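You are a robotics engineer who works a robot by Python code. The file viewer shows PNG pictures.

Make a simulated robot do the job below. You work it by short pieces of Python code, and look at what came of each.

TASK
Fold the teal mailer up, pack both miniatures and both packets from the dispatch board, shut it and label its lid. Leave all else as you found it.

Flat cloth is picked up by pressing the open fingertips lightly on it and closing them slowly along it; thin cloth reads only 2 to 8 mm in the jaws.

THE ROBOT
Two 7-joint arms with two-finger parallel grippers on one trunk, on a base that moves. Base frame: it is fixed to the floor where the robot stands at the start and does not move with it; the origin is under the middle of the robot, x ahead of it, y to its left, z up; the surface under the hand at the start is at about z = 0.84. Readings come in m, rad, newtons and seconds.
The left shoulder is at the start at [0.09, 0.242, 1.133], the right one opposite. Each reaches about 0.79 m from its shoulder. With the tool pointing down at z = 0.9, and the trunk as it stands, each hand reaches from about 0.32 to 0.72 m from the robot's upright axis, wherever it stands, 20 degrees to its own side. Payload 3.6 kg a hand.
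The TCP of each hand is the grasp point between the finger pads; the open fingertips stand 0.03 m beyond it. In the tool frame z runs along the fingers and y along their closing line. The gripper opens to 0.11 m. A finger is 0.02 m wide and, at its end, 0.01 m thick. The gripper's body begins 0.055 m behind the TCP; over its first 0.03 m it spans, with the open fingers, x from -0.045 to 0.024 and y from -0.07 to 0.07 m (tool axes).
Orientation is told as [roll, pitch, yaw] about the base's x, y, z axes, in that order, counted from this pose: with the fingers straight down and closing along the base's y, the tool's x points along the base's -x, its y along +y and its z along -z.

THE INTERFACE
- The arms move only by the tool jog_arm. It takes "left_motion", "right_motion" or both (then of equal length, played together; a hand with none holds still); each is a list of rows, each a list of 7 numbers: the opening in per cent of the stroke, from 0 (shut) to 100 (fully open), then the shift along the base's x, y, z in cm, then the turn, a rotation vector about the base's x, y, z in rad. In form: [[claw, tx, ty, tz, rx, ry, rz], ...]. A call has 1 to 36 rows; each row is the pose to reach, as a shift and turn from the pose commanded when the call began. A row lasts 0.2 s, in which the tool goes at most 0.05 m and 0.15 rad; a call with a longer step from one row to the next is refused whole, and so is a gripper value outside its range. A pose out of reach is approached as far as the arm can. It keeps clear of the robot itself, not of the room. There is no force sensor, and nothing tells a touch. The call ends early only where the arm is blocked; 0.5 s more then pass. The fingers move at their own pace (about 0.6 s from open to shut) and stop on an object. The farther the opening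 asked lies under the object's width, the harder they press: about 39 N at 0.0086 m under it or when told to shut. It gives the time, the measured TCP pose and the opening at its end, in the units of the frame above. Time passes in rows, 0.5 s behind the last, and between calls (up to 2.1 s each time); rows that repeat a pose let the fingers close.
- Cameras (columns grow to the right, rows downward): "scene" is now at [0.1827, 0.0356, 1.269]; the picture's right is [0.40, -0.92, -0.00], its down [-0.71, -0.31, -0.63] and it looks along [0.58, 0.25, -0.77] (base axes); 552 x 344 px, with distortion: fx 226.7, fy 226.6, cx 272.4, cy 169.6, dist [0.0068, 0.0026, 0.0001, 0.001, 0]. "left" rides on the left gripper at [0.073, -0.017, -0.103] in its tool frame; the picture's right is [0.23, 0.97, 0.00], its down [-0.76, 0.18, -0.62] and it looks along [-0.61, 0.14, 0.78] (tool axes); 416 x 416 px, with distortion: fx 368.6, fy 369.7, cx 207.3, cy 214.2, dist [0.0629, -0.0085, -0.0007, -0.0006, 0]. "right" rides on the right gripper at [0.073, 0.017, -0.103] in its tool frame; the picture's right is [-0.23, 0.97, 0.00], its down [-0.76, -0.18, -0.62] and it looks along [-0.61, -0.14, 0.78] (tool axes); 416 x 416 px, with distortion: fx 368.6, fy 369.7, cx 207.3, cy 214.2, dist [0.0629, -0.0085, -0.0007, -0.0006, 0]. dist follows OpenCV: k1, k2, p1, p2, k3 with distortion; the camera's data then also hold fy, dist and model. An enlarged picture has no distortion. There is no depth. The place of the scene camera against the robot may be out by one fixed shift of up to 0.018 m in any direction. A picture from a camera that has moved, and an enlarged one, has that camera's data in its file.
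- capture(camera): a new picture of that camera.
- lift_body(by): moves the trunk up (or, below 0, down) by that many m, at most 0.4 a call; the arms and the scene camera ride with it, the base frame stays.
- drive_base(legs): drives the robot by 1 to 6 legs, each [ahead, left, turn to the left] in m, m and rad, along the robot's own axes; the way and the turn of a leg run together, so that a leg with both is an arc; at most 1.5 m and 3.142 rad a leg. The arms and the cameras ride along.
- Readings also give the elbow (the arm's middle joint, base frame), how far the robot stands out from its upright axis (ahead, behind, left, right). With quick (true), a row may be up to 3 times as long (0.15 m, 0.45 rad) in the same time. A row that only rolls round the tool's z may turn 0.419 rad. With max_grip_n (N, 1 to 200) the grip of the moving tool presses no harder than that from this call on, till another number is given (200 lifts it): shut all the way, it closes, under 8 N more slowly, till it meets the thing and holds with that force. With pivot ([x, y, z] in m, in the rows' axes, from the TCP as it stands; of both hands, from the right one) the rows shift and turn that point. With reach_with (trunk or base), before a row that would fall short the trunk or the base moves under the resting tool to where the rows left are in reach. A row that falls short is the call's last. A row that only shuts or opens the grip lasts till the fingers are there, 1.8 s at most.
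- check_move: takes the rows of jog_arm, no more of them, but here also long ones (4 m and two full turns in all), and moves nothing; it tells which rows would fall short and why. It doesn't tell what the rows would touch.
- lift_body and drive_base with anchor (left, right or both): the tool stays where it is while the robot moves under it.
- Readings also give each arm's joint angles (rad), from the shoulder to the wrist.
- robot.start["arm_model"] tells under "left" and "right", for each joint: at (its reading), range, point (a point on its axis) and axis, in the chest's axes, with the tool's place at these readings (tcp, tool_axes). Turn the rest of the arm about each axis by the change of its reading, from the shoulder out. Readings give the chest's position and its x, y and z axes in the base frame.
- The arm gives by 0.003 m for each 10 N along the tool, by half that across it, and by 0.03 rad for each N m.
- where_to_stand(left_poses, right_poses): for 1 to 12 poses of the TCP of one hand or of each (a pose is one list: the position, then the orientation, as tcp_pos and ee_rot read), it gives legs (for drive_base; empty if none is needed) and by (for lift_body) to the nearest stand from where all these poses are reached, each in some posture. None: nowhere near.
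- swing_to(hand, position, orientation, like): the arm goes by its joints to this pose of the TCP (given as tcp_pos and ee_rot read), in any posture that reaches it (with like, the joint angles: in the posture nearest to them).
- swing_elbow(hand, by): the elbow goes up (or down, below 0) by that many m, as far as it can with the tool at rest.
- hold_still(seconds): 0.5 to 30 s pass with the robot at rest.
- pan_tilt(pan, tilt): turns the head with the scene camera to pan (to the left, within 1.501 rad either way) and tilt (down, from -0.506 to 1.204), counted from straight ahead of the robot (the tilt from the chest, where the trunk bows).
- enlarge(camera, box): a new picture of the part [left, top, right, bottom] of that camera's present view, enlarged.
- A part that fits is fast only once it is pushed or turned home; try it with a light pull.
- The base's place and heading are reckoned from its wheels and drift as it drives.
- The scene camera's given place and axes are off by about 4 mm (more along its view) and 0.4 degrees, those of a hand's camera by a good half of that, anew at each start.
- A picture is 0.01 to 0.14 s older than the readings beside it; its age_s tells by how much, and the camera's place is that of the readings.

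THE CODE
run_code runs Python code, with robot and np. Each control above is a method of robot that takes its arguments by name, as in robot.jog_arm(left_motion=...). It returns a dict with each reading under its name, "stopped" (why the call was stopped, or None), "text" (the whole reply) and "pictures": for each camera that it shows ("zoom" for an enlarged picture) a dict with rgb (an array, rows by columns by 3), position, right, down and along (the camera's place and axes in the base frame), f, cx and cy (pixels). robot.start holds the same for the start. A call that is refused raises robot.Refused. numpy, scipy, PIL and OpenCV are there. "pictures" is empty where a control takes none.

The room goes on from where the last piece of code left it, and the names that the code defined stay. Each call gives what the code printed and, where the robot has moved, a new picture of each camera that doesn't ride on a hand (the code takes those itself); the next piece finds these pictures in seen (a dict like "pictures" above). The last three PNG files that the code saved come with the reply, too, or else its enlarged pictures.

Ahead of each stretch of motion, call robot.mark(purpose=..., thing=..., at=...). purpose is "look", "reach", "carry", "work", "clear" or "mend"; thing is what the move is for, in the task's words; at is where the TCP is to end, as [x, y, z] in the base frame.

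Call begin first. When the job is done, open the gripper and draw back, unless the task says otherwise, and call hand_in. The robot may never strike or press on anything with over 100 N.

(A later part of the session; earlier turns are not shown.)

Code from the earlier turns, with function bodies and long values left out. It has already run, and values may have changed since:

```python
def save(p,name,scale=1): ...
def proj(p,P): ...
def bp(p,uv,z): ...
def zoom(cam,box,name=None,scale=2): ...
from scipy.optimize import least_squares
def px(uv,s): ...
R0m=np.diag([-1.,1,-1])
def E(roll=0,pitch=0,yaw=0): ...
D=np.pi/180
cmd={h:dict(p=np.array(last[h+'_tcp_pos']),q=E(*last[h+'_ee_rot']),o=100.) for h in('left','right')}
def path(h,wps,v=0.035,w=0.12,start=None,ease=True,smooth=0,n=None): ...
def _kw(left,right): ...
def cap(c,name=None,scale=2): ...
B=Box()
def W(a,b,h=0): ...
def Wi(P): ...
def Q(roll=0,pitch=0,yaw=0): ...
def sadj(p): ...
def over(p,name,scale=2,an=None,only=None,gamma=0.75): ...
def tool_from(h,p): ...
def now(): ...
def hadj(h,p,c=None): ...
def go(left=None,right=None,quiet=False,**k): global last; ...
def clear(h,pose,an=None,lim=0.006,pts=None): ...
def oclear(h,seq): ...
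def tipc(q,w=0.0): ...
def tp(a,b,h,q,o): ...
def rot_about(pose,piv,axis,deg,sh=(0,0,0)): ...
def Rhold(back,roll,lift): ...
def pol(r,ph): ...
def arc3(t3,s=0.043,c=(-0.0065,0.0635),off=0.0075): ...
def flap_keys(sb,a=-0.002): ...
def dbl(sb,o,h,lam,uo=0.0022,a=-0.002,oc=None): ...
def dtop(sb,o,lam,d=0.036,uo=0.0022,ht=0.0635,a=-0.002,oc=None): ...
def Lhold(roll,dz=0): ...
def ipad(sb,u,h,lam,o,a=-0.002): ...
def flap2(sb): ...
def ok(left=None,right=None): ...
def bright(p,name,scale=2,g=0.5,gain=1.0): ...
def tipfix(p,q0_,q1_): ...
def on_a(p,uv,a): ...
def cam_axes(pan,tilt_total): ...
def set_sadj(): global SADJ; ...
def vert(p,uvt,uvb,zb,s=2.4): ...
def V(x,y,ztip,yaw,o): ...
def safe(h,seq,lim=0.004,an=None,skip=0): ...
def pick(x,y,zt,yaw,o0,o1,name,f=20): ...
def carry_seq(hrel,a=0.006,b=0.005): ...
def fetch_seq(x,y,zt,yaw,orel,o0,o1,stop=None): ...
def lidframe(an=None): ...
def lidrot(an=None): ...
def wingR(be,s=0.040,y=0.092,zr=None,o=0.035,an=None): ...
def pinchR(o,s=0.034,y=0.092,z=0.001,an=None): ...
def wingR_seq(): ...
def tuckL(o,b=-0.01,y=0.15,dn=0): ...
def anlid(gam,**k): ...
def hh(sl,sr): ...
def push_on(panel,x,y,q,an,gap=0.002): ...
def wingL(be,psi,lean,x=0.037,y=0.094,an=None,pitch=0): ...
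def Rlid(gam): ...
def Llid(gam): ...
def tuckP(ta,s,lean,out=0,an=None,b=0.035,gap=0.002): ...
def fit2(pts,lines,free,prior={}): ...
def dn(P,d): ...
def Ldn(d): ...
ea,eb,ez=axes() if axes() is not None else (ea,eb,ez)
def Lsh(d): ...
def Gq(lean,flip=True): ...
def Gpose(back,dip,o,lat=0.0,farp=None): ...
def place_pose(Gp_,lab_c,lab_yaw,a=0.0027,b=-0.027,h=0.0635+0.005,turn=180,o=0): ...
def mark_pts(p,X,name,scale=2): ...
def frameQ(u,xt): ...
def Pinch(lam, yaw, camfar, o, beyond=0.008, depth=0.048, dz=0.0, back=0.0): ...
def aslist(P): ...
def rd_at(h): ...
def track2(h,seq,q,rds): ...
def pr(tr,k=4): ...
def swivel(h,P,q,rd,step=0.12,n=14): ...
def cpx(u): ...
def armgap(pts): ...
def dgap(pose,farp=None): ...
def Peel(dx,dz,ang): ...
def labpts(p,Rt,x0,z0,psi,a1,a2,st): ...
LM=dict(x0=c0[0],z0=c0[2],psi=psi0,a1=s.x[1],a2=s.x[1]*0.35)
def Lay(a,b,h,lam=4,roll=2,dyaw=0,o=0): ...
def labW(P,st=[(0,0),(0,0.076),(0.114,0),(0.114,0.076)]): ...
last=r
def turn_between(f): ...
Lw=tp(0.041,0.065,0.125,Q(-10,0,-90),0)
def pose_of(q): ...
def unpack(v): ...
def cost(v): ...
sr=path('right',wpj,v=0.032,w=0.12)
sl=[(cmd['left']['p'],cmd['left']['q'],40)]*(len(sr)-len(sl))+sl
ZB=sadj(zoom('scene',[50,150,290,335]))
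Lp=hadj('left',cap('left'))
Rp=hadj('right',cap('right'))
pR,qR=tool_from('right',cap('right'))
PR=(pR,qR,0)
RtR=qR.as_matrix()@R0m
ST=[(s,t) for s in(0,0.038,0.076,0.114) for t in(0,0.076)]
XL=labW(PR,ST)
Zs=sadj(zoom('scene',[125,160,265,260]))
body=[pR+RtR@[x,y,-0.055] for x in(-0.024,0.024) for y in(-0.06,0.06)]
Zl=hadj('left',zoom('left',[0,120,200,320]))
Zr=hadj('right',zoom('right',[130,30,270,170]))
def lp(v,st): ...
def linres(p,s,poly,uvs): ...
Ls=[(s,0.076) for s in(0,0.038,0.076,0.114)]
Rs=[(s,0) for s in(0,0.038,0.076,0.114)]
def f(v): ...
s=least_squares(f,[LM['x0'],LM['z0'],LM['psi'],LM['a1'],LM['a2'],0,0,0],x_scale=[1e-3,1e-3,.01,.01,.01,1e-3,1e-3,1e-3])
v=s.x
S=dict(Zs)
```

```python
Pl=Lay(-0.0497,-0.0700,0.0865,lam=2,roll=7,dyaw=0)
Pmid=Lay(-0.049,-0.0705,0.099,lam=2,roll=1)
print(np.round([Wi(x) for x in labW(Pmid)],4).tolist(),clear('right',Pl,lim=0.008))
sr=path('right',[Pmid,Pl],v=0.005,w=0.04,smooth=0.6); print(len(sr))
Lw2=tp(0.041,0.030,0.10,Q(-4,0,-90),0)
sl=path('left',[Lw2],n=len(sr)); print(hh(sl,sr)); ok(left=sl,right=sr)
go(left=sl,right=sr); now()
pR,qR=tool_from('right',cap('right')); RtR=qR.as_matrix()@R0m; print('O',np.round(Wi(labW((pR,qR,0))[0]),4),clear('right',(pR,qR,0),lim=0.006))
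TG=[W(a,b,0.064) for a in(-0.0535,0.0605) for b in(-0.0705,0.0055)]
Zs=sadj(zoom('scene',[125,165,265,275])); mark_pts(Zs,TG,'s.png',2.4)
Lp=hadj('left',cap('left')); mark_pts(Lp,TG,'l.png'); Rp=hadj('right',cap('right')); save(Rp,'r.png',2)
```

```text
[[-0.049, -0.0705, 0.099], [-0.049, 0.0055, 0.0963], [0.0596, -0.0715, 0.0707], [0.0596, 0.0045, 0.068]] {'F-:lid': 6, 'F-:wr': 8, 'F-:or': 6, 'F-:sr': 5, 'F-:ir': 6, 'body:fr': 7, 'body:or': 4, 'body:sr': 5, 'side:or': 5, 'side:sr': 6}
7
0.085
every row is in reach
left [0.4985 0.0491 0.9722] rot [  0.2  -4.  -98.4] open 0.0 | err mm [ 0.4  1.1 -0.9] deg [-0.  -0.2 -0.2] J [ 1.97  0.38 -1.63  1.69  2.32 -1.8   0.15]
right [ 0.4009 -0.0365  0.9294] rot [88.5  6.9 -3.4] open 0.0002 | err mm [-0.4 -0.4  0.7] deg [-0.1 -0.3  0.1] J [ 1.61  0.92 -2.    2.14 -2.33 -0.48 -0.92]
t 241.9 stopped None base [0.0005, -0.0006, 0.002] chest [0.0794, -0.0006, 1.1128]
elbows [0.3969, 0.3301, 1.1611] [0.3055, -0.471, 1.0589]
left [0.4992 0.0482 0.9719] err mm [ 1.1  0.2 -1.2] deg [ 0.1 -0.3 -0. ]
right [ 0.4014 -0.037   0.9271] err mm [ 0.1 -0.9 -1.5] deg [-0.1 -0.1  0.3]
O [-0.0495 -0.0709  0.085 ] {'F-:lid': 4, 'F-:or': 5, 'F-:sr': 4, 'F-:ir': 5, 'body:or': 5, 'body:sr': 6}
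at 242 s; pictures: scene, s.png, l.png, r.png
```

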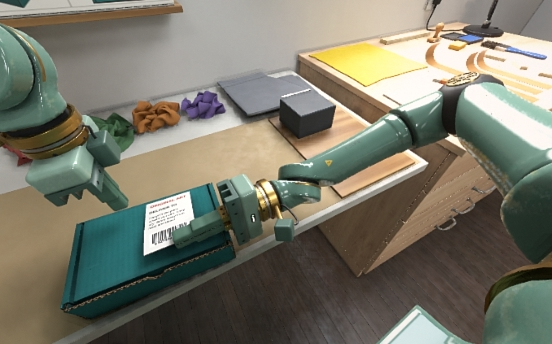

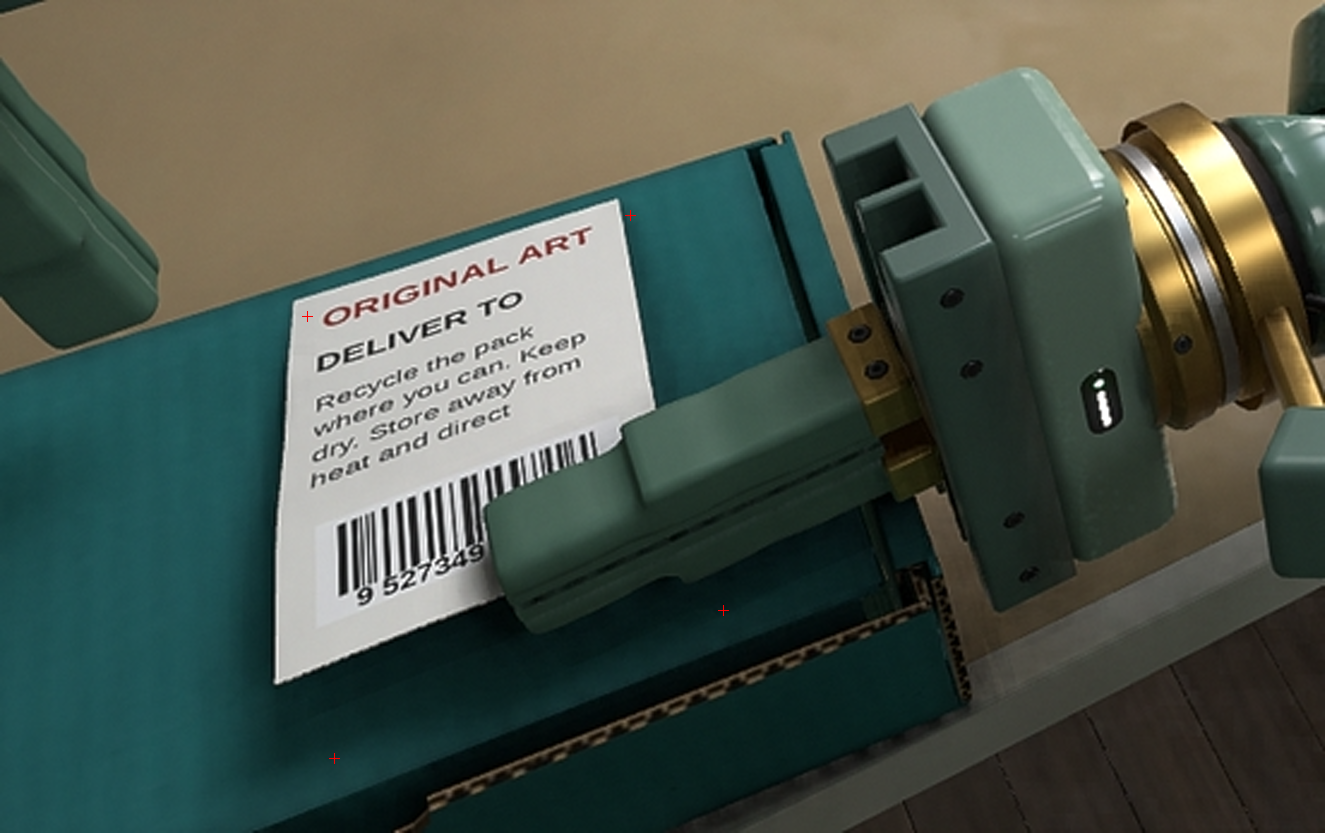

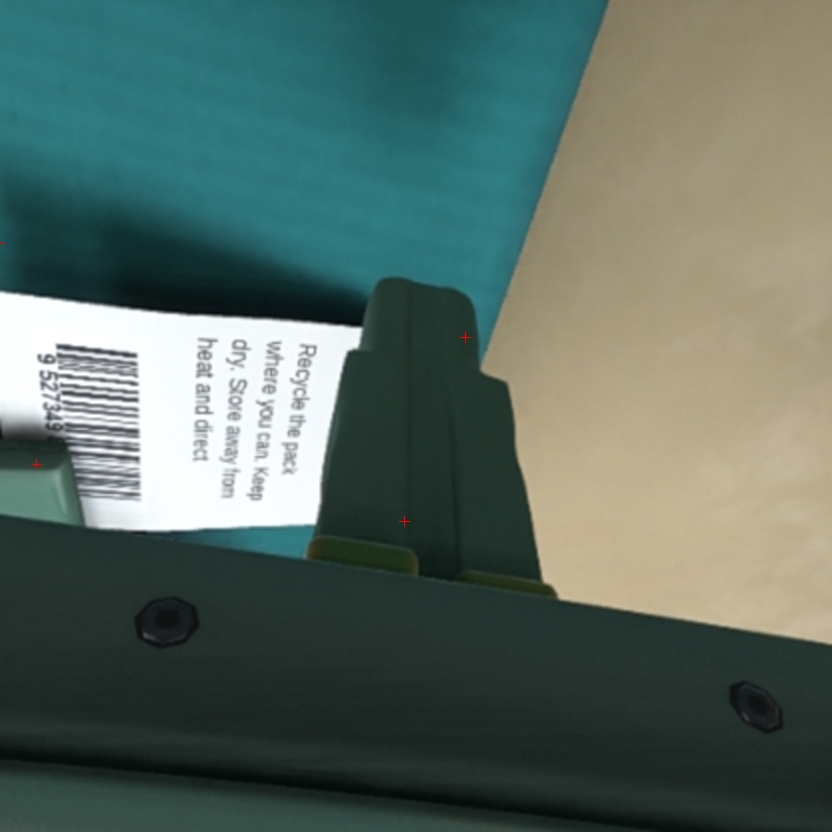

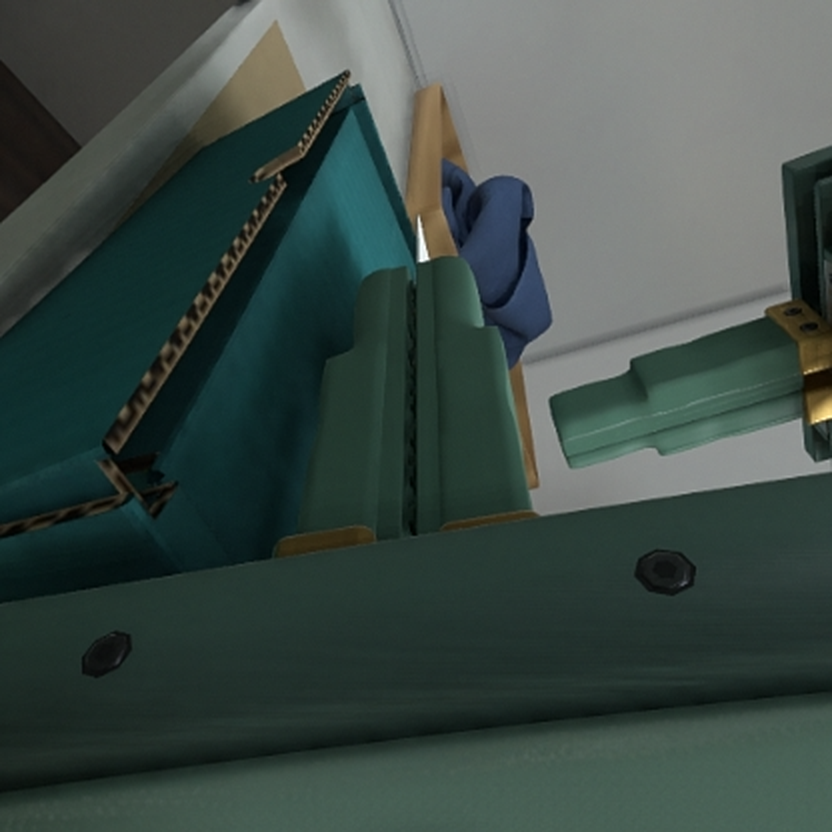

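```python
for nm,u,h in(('label back-left',(294,299),0.0645),('label back-right',(619,199),0.0645),('lid back',(285,289),0.0635),('lid back',(610,187),0.0635),('lid back right',(745,149),0.0635)):
    print(nm,np.round(Wi(bp(Zs,px(u,2.4),B.z+h)[0]),4))
qv=Q(0,0,-90)
def Lp_(a,b,h,o=0): return tp(a,b,h,qv,o)
sl=path('left',[Lp_(0.041,-0.018,0.092),Lp_(0.041,-0.032,0.080)],v=0.02,smooth=0.5)+path('left',[Lp_(0.041,-0.032,0.0625)],v=0.006,start=Lp_(0.041,-0.032,0.080))
print(len(sl),hh(sl,[Pl]*len(sl))); ok(left=sl)
robot.mark(purpose='work',thing='label',at=list(map(float,sl[-1][0])))
go(left=sl); now()
Zs=sadj(zoom('scene',[125,165,265,275])); mark_pts(Zs,TG,'s.png',2.4)
Lp=hadj('left',cap('left')); mark_pts(Lp,TG,'l.png'); Rp=hadj('right',cap('right')); save(Rp,'r.png',2)
```

```text
label back-left [0.0665 0.0078 0.0645]
label back-right [ 0.0664 -0.0688  0.0645]
lid back [0.0715 0.0101 0.0635]
lid back [ 0.0722 -0.0672  0.0635]
lid back right [ 0.0711 -0.1015  0.0635]
10 0.044
every row is in reach
left [ 0.4892 -0.0159  0.9367] rot [  0.1   0.1 -98.3] open 0.0 | err mm [ 0.2 -0.5  1. ] deg [ 0.  -0.1 -0.1] J [ 1.93  0.16 -1.69  1.57  2.26 -1.78  0.23]
right [ 0.4013 -0.0365  0.9296] rot [88.6  6.9 -3.5] open 0.0002 | err mm [-0.  -0.4  0.9] deg [ 0.  -0.2 -0. ] J [ 1.61  0.92 -2.    2.14 -2.32 -0.48 -0.92]
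t 244.3 stopped None base [0.0005, -0.0006, 0.002] chest [0.0794, -0.0008, 1.1129]
elbows [0.4104, 0.2597, 1.15] [0.3035, -0.4731, 1.0593]
left [ 0.4918 -0.0163  0.9368] err mm [ 2.9 -0.9  1.1] deg [ 0.  -0.1 -0.1]
right [ 0.4018 -0.037   0.9273] err mm [ 0.5 -0.9 -1.4] deg [-0.1 -0.1  0.2]
at 244 s; pictures: scene, s.png, l.png, r.png
```

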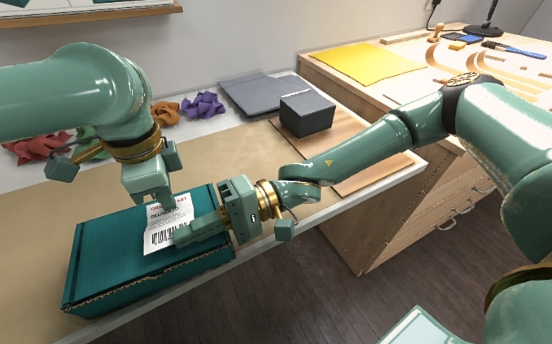

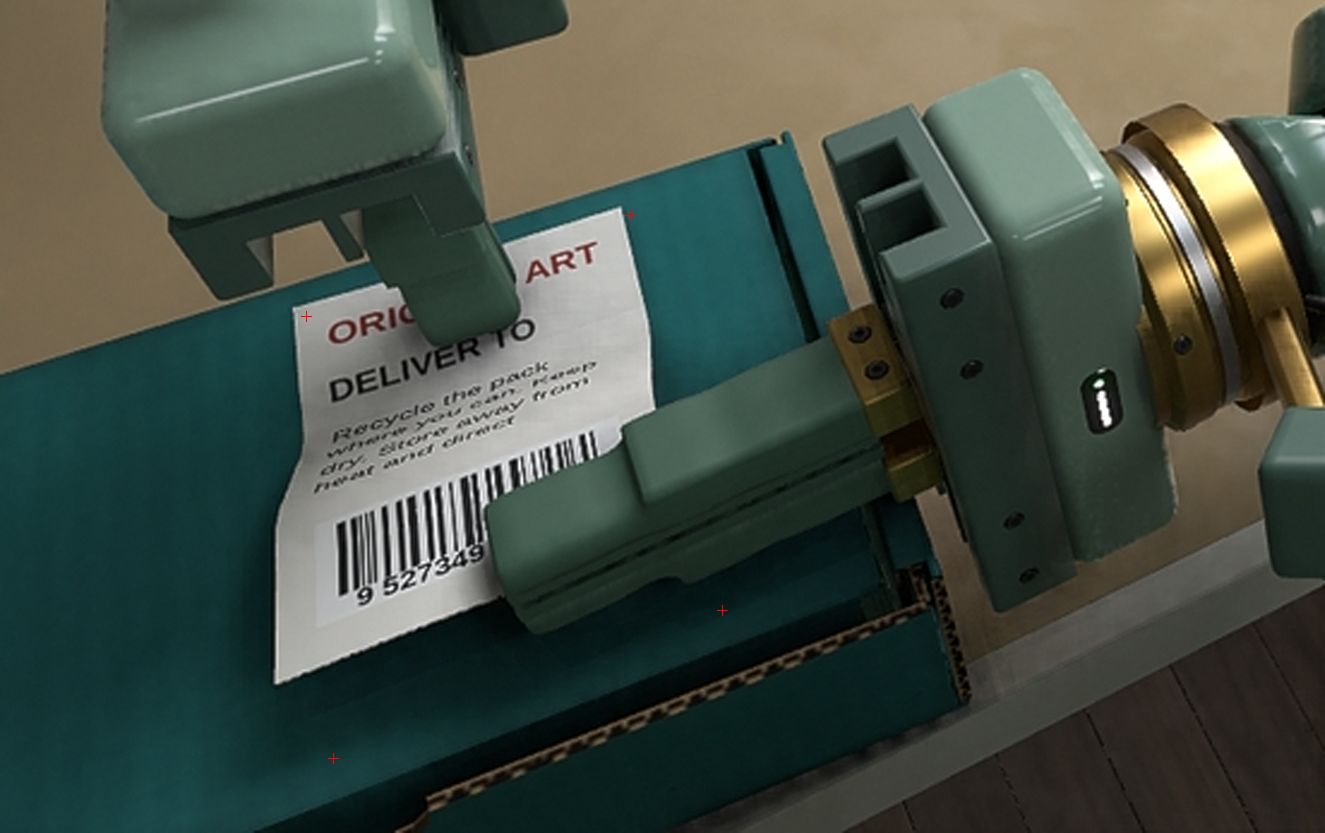

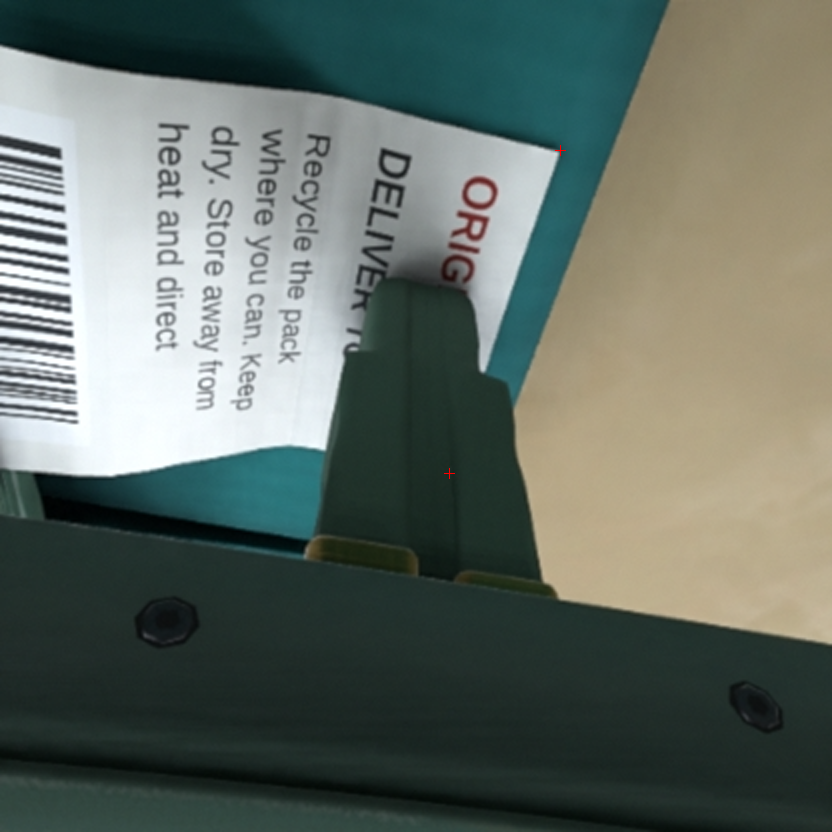

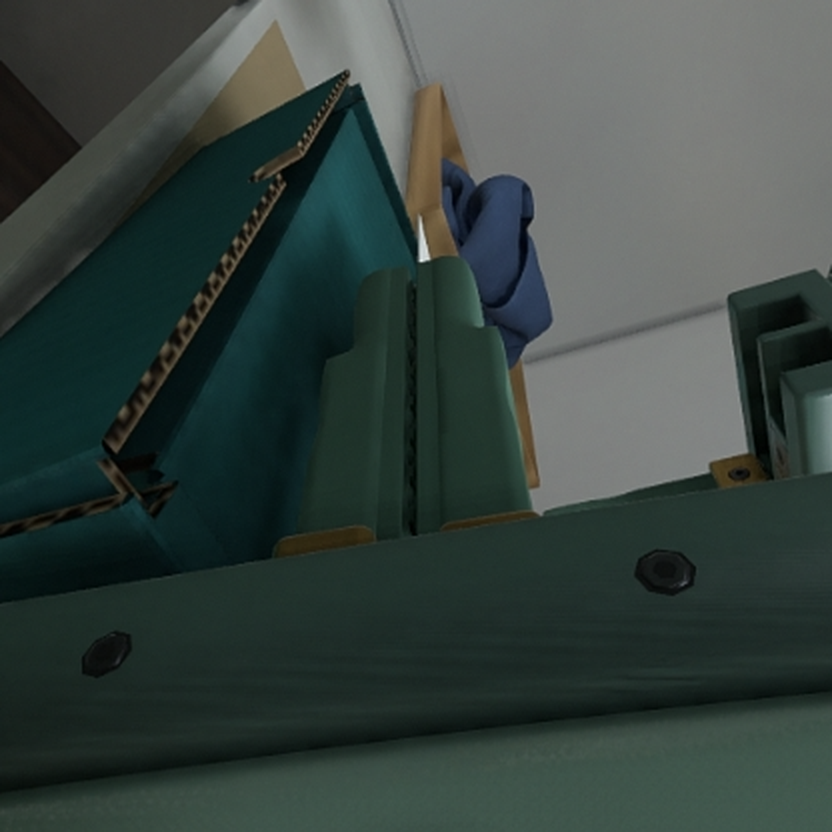

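```python
def shf(P,da,db,dh,o): return (P[0]+da*ea+db*eb+dh*ez,P[1],o)
sr=[shf(Pl,0,0,0.0015,4),shf(Pl,0,0,0.004,8),shf(Pl,-0.002,0,0.0045,8)]
sr+=path('right',[shf(Pl,-0.034,-0.003,0.0045,8)],v=0.008,start=sr[-1])
print(len(sr),safe('right',[(p[0]-[0,0,0.0015],p[1],p[2]) for p in sr],lim=0.003)); ok(right=sr)
robot.mark(purpose='clear',thing='label',at=list(map(float,sr[-1][0])))
go(right=sr,max_grip_n=200); now()
Zs=sadj(zoom('scene',[125,165,265,275])); mark_pts(Zs,TG,'s.png',2.4)
Lp=hadj('left',cap('left')); mark_pts(Lp,TG,'l.png'); Rp=hadj('right',cap('right')); save(Rp,'r.png',2)
```

```text
9 {}
every row is in reach
left [ 0.4895 -0.0159  0.9351] rot [  0.1   0.2 -98.3] open 0.0 | err mm [ 0.5 -0.5 -0.6] deg [ 0.2 -0.1 -0.1] J [ 1.93  0.16 -1.69  1.56  2.26 -1.78  0.23]
right [ 0.3665 -0.0321  0.9349] rot [88.6  7.  -3.5] open 0.0083 | err mm [-0.7  2.1  1.7] deg [ 0.  -0.1 -0. ] J [ 1.53  0.97 -1.94  2.26 -2.3  -0.37 -1.06]
t 246.4 stopped None base [0.0005, -0.0006, 0.002] chest [0.0792, -0.0006, 1.1129]
elbows [0.4113, 0.2605, 1.1511] [0.2916, -0.4827, 1.0448]
left [ 0.4907 -0.0166  0.9355] err mm [ 1.8 -1.2 -0.2] deg [ 0.2 -0.1 -0.1]
right [ 0.3672 -0.0324  0.9346] err mm [-0.1  1.9  1.4] deg [-0.1 -0.   0. ]
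at 246 s; pictures: scene, s.png, l.png, r.png
```

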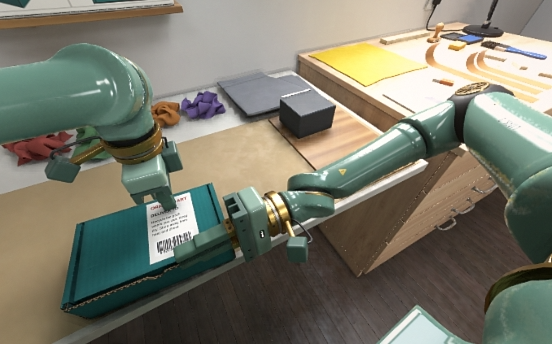

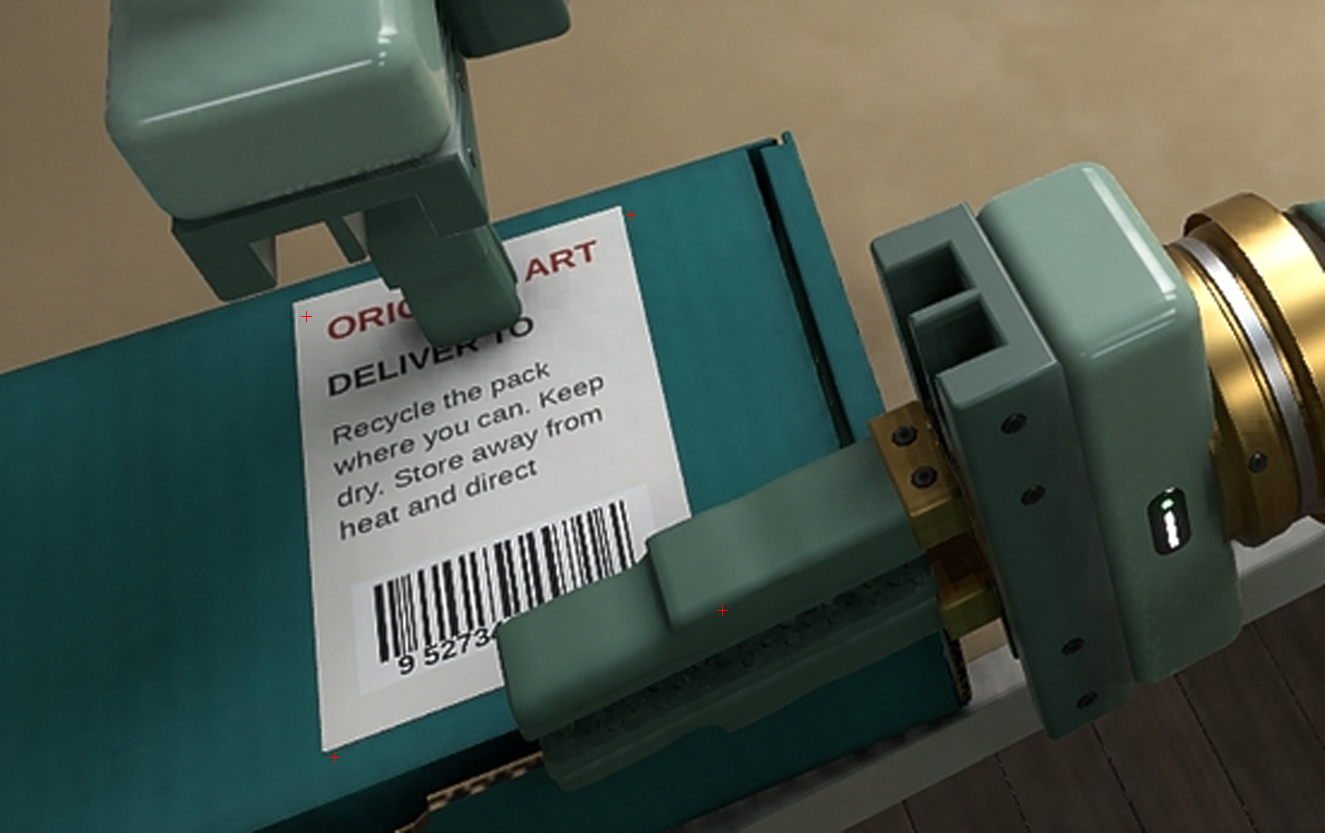

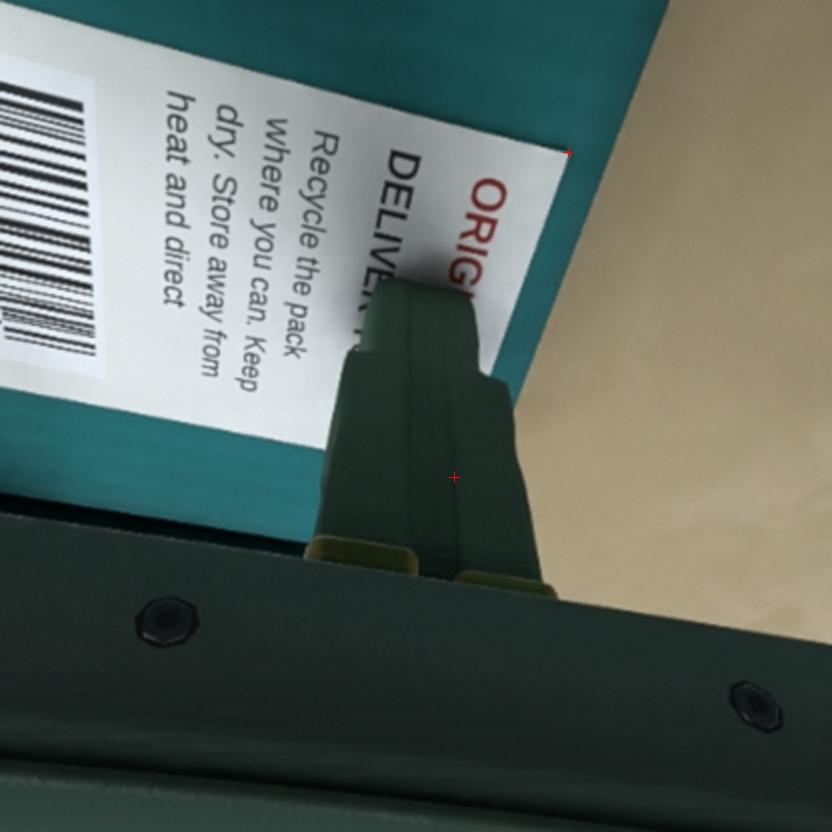

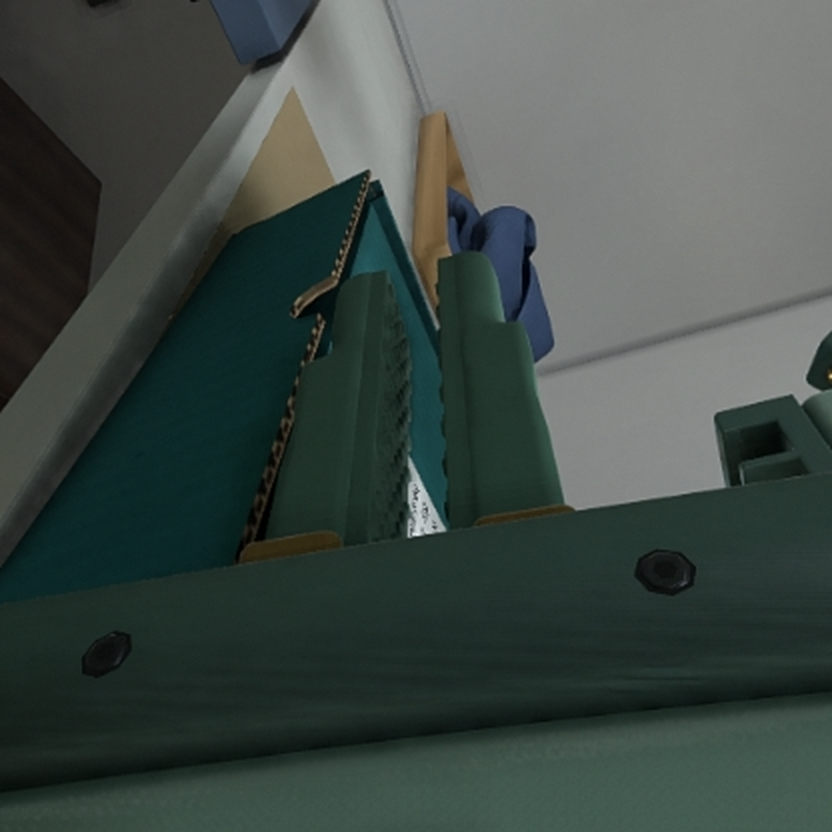

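```python
r0=cmd['right']; P0=(r0['p'],r0['q'],8)
Rv=(np.array([0.385,-0.165,0.972]),E(0,0,-4*D)*E(-8*D,0,0)*r0['q'],100)
m=(r0['p']+[0.0,-0.075,0.028],r0['q'],20)
sr=path('right',[m,Rv],v=0.025,smooth=0.8); print(len(sr),safe('right',sr,lim=0.004),oclear('right',sr))
sl=path('left',[Lp_(0.041,-0.032,0.0585)],v=0.0015); sl+= [sl[-1]]*(len(sr)-len(sl))
ok(left=sl,right=sr)
robot.mark(purpose='work',thing='label',at=list(map(float,sl[-1][0])))
go(left=sl,right=sr); now()
Zs=sadj(zoom('scene',[125,165,265,275])); mark_pts(Zs,TG,'s.png',2.4)
Lp=hadj('left',cap('left')); mark_pts(Lp,TG,'l.png'); Rp=hadj('right',cap('right')); over(Rp,'r.png',only=['lid','f','or'])
```

```text
7 {} {'dispenser': 0.17, 'stand': 0.374, 'tray': 0.499, 'zmin': 0.866}
every row is in reach
left [ 0.4895 -0.016   0.9351] rot [  0.1   0.1 -98.3] open 0.0 | err mm [ 0.5 -0.6  3.4] deg [ 0.  -0.1 -0.1] J [ 1.93  0.16 -1.69  1.56  2.26 -1.78  0.23]
right [ 0.3838 -0.165   0.9715] rot [80.4  6.8 -8.3] open 0.1101 | err mm [-1.2  0.  -0.5] deg [-0.1  0.2  0.2] J [ 2.22  1.38 -2.45  2.29 -2.88 -0.64 -0.22]
t 248.3 stopped None base [0.0005, -0.0006, 0.002] chest [0.079, 0.0007, 1.1147]
elbows [0.4083, 0.2592, 1.1505] [0.1801, -0.5456, 1.1224]
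left [ 0.4908 -0.0167  0.9355] err mm [ 1.8 -1.3  3.8] deg [ 0.1 -0.2 -0.1]
right [ 0.3837 -0.1655  0.9695] err mm [-1.3 -0.5 -2.5] deg [-0.1  0.3  0.2]
at 248 s; pictures: scene, s.png, l.png, r.png
```

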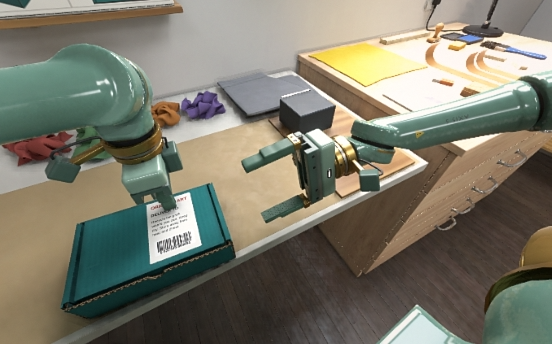

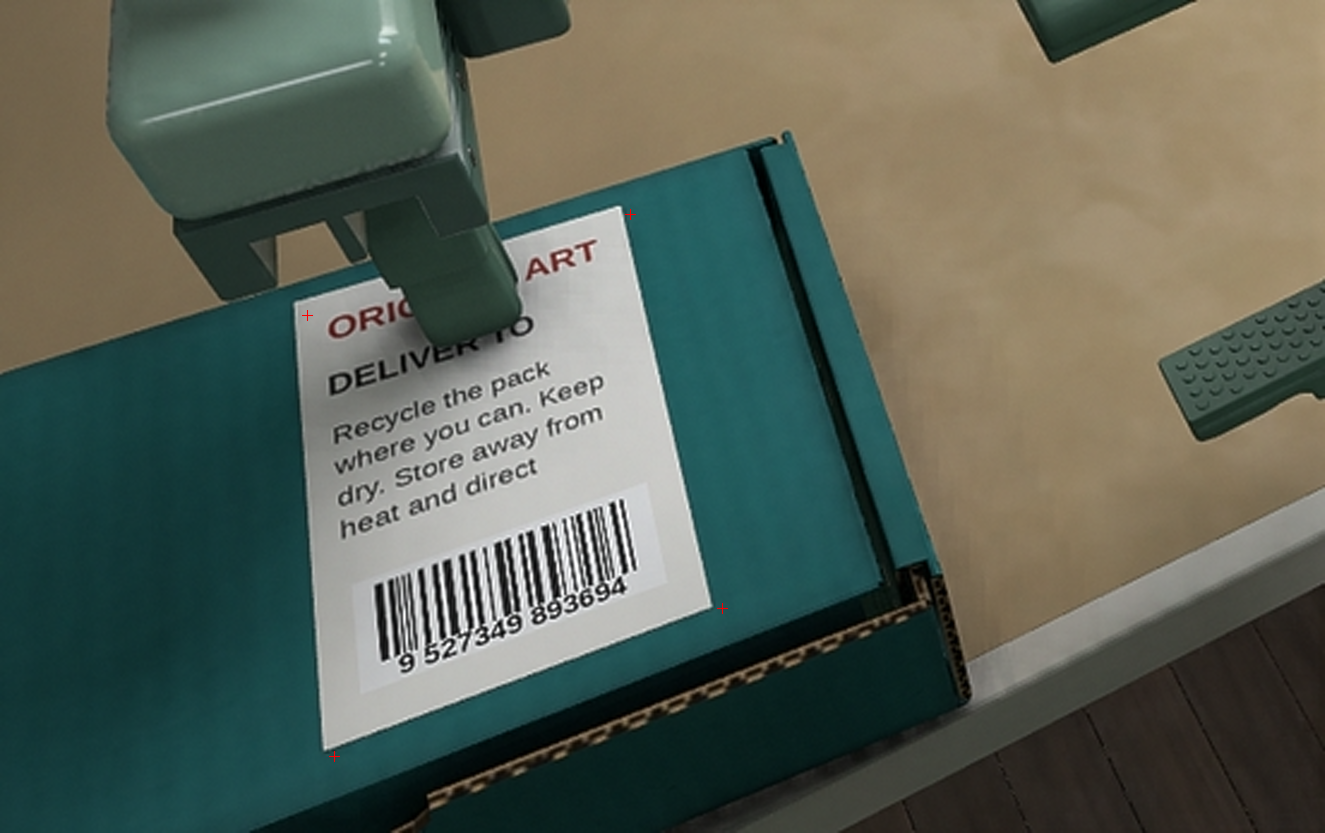

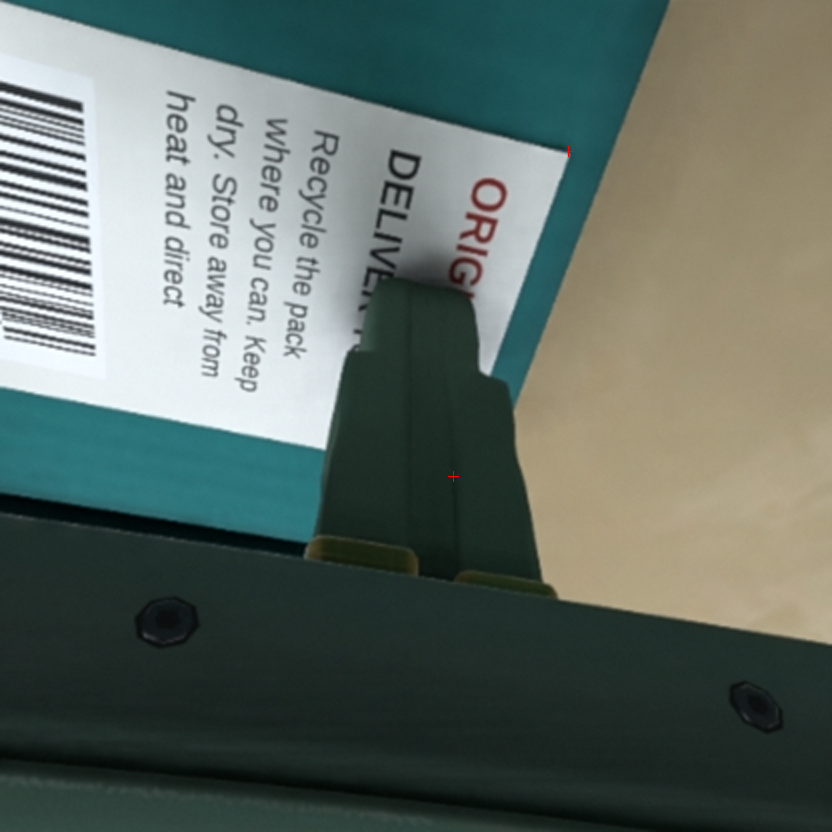

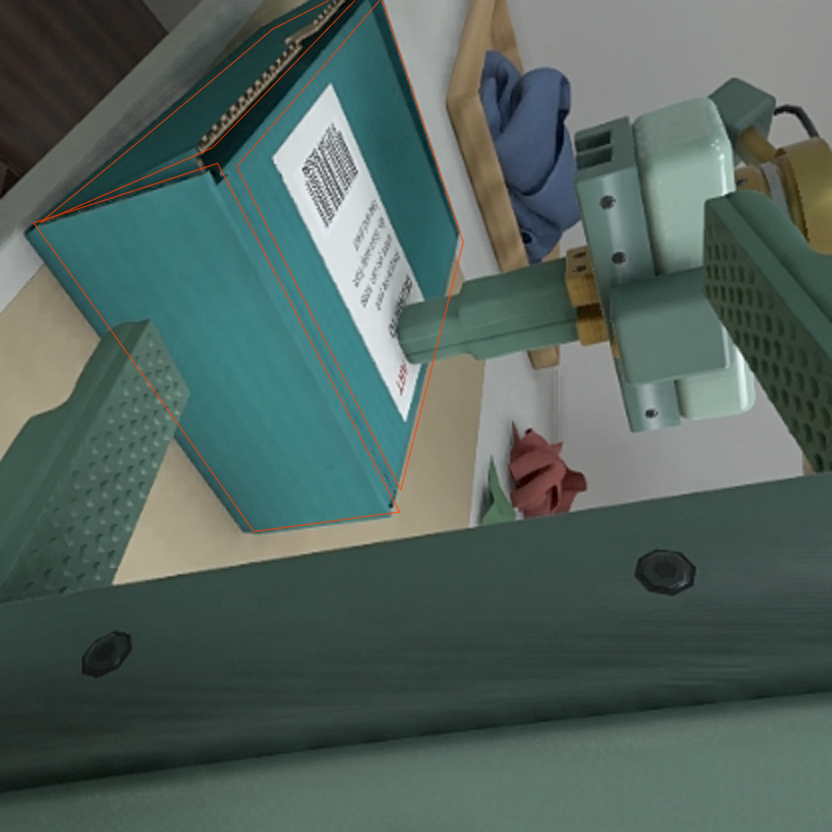

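```python
AR=dict(back=0.040,mid=0.0005,front=-0.0375); HP=dict(back=0.0587,mid=0.0566,front=0.0550); BC=dict(l=-0.0065,c=-0.0315,r=-0.0565)
def dabs(cur,lst):
    s=[]
    for row,col in lst:
        s+=[Lp_(AR[cur[0]],BC[cur[1]],0.072)]
        d=np.hypot(AR[row]-AR[cur[0]],BC[col]-BC[cur[1]])
        if d>0.045: s+=[Lp_((AR[row]+AR[cur[0]])/2,(BC[col]+BC[cur[1]])/2,0.074)]
        s+=[Lp_(AR[row],BC[col],0.072),Lp_(AR[row],BC[col],0.063),Lp_(AR[row],BC[col],HP[row]),Lp_(AR[row],BC[col],HP[row]),Lp_(AR[row],BC[col],HP[row])]
        cur=(row,col)
    return s
sl=dabs(('back','c'),[('mid','c'),('front','c')])[:-2]; ok(left=sl); print(hh(sl,[Rv]*len(sl)))
robot.mark(purpose='work',thing='label',at=list(map(float,sl[-1][0])))
go(left=sl); now()
pL,qL=tool_from('left',cap('left')); print('tip',np.round(Wi(pL+0.03*qL.apply([0,0,-1.])),4))
Zs=sadj(zoom('scene',[50,165,265,325])); save(Zs,'s.png',2.4)
Rp=hadj('right',cap('right')); over(Rp,'r.png',only=['lid','f','or'])
```

```text
every row is in reach
0.077
left [ 0.4127 -0.0041  0.9324] rot [  0.4  -0.1 -98.3] open 0.0 | err mm [ 1.4 -0.4  4.2] deg [-0.2 -0.4 -0.1] J [ 1.97  0.22 -1.72  1.9   2.22 -1.69  0.45]
right [ 0.3846 -0.1666  0.9705] rot [80.4  6.8 -8.3] open 0.1101 | err mm [-0.4 -1.6 -1.5] deg [-0.1  0.2  0.2] J [ 2.22  1.37 -2.47  2.28 -2.85 -0.64 -0.25]
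t 250.6 stopped None base [0.0005, -0.0006, 0.002] chest [0.0778, -0.0005, 1.1158]
elbows [0.4017, 0.2831, 1.1619] [0.1812, -0.5446, 1.1265]
left [ 0.4142 -0.0046  0.9323] err mm [ 2.9 -0.9  4.1] deg [ 0.  -0.5 -0. ]
right [ 0.3829 -0.1653  0.9705] err mm [-2.1 -0.3 -1.5] deg [-0.   0.3  0.2]
tip [-0.0343 -0.0319  0.0591]
at 251 s; pictures: scene, s.png, r.png
```

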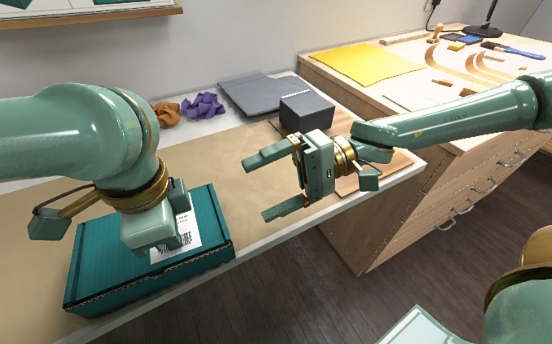

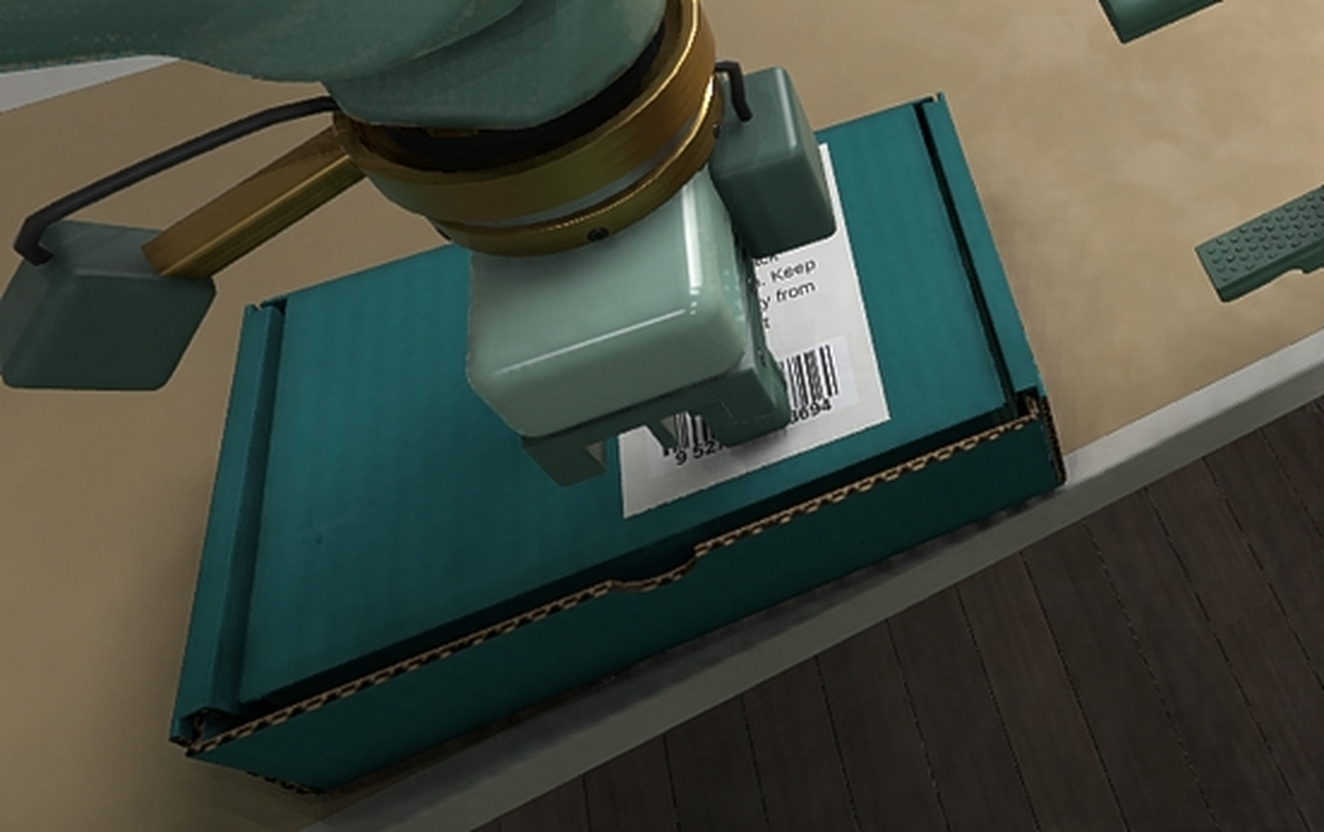

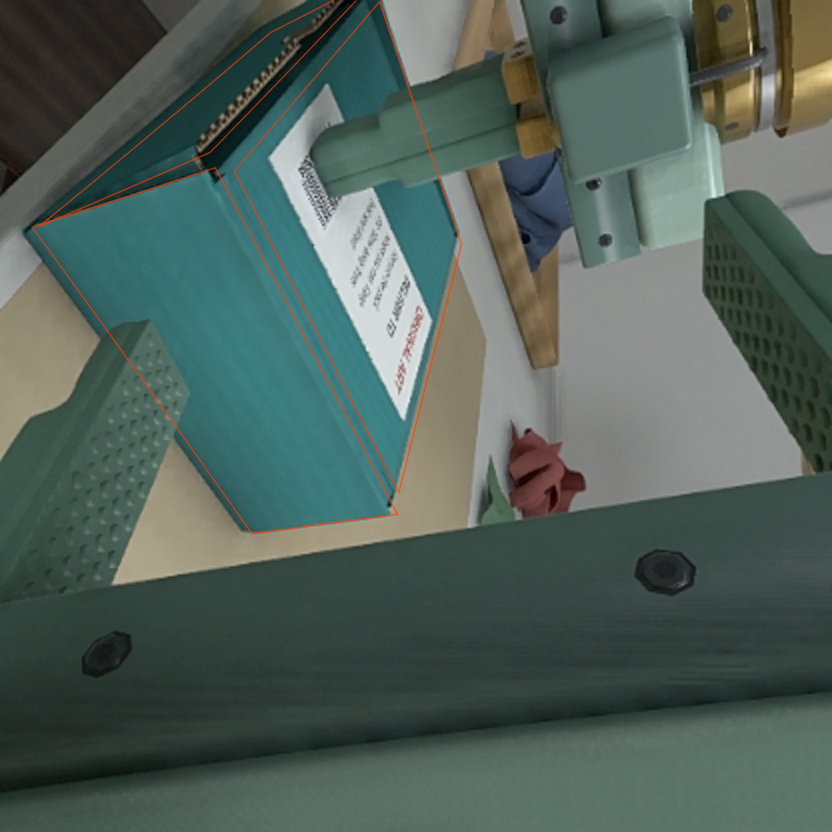

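```python
HP=dict(back=0.0588,mid=0.0570,front=0.0555)
sl=dabs(('front','c'),[('front','r'),('mid','r'),('back','r')]); sl2=dabs(('back','r'),[('back','l'),('mid','l'),('front','l')])
print(len(sl),len(sl2),hh(sl,[Rv]*len(sl))); ok(left=sl)
robot.mark(purpose='work',thing='label',at=list(map(float,sl2[-1][0])))
go(left=sl[:-1],quiet=True); print(np.round(Wi(np.array(last['left_tcp_pos'])-[0,0,0.03]),4))
ok(left=sl2); go(left=sl2[:-1],quiet=True); print(np.round(Wi(np.array(last['left_tcp_pos'])-[0,0,0.03]),4))
Lend=(np.array([0.43,0.20,1.03]),Q(-15,0,-90),100)
s3=path('left',[Lp_(AR['front'],BC['l'],0.095,0),Lend],v=0.028,smooth=0.7); print(safe('left',s3[2:],lim=0.004),oclear('left',s3)); ok(left=s3)
robot.mark(purpose='clear',thing='label',at=list(map(float,Lend[0])))
go(left=s3); now()
Zs=sadj(zoom('scene',[50,165,265,325])); save(Zs,'s.png',2.4)
Lp=hadj('left',cap('left')); save(Lp,'l.png',2)
Zr=hadj('right',zoom('right',[10,0,280,270])); save(Zr,'r.png',2)
```

```text
18 19 0.052
every row is in reach
[ 0.0409 -0.0562  0.0615]
every row is in reach
[-0.0385 -0.0061  0.0595]
{} {'dispenser': 0.373, 'stand': 0.156, 'tray': 0.269, 'zmin': 0.91}
every row is in reach
left [0.4275 0.2005 1.0302] rot [  0.1 -15.2 -98.4] open 0.1101 | err mm [-2.5  0.5  0.2] deg [-0.2 -0.  -0.2] J [ 2.03  1.01 -1.51  2.09  2.54 -1.83 -0.03]
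right [ 0.3855 -0.1661  0.9726] rot [80.4  6.8 -8.3] open 0.1101 | err mm [ 0.5 -1.1  0.6] deg [-0.1  0.2  0.2] J [ 2.22  1.36 -2.47  2.28 -2.85 -0.64 -0.26]
t 260.3 stopped None base [0.0005, -0.0006, 0.002] chest [0.0801, -0.0005, 1.118]
elbows [0.2834, 0.489, 1.1602] [0.1814, -0.5405, 1.1285]
left [0.4292 0.1999 1.0291] err mm [-0.8 -0.1 -0.9] deg [-0.  -0.  -0.1]
right [ 0.384  -0.1653  0.9704] err mm [-1.  -0.3 -1.6] deg [-0.   0.3  0.2]
at 260 s; pictures: scene, s.png, l.png, r.png
```

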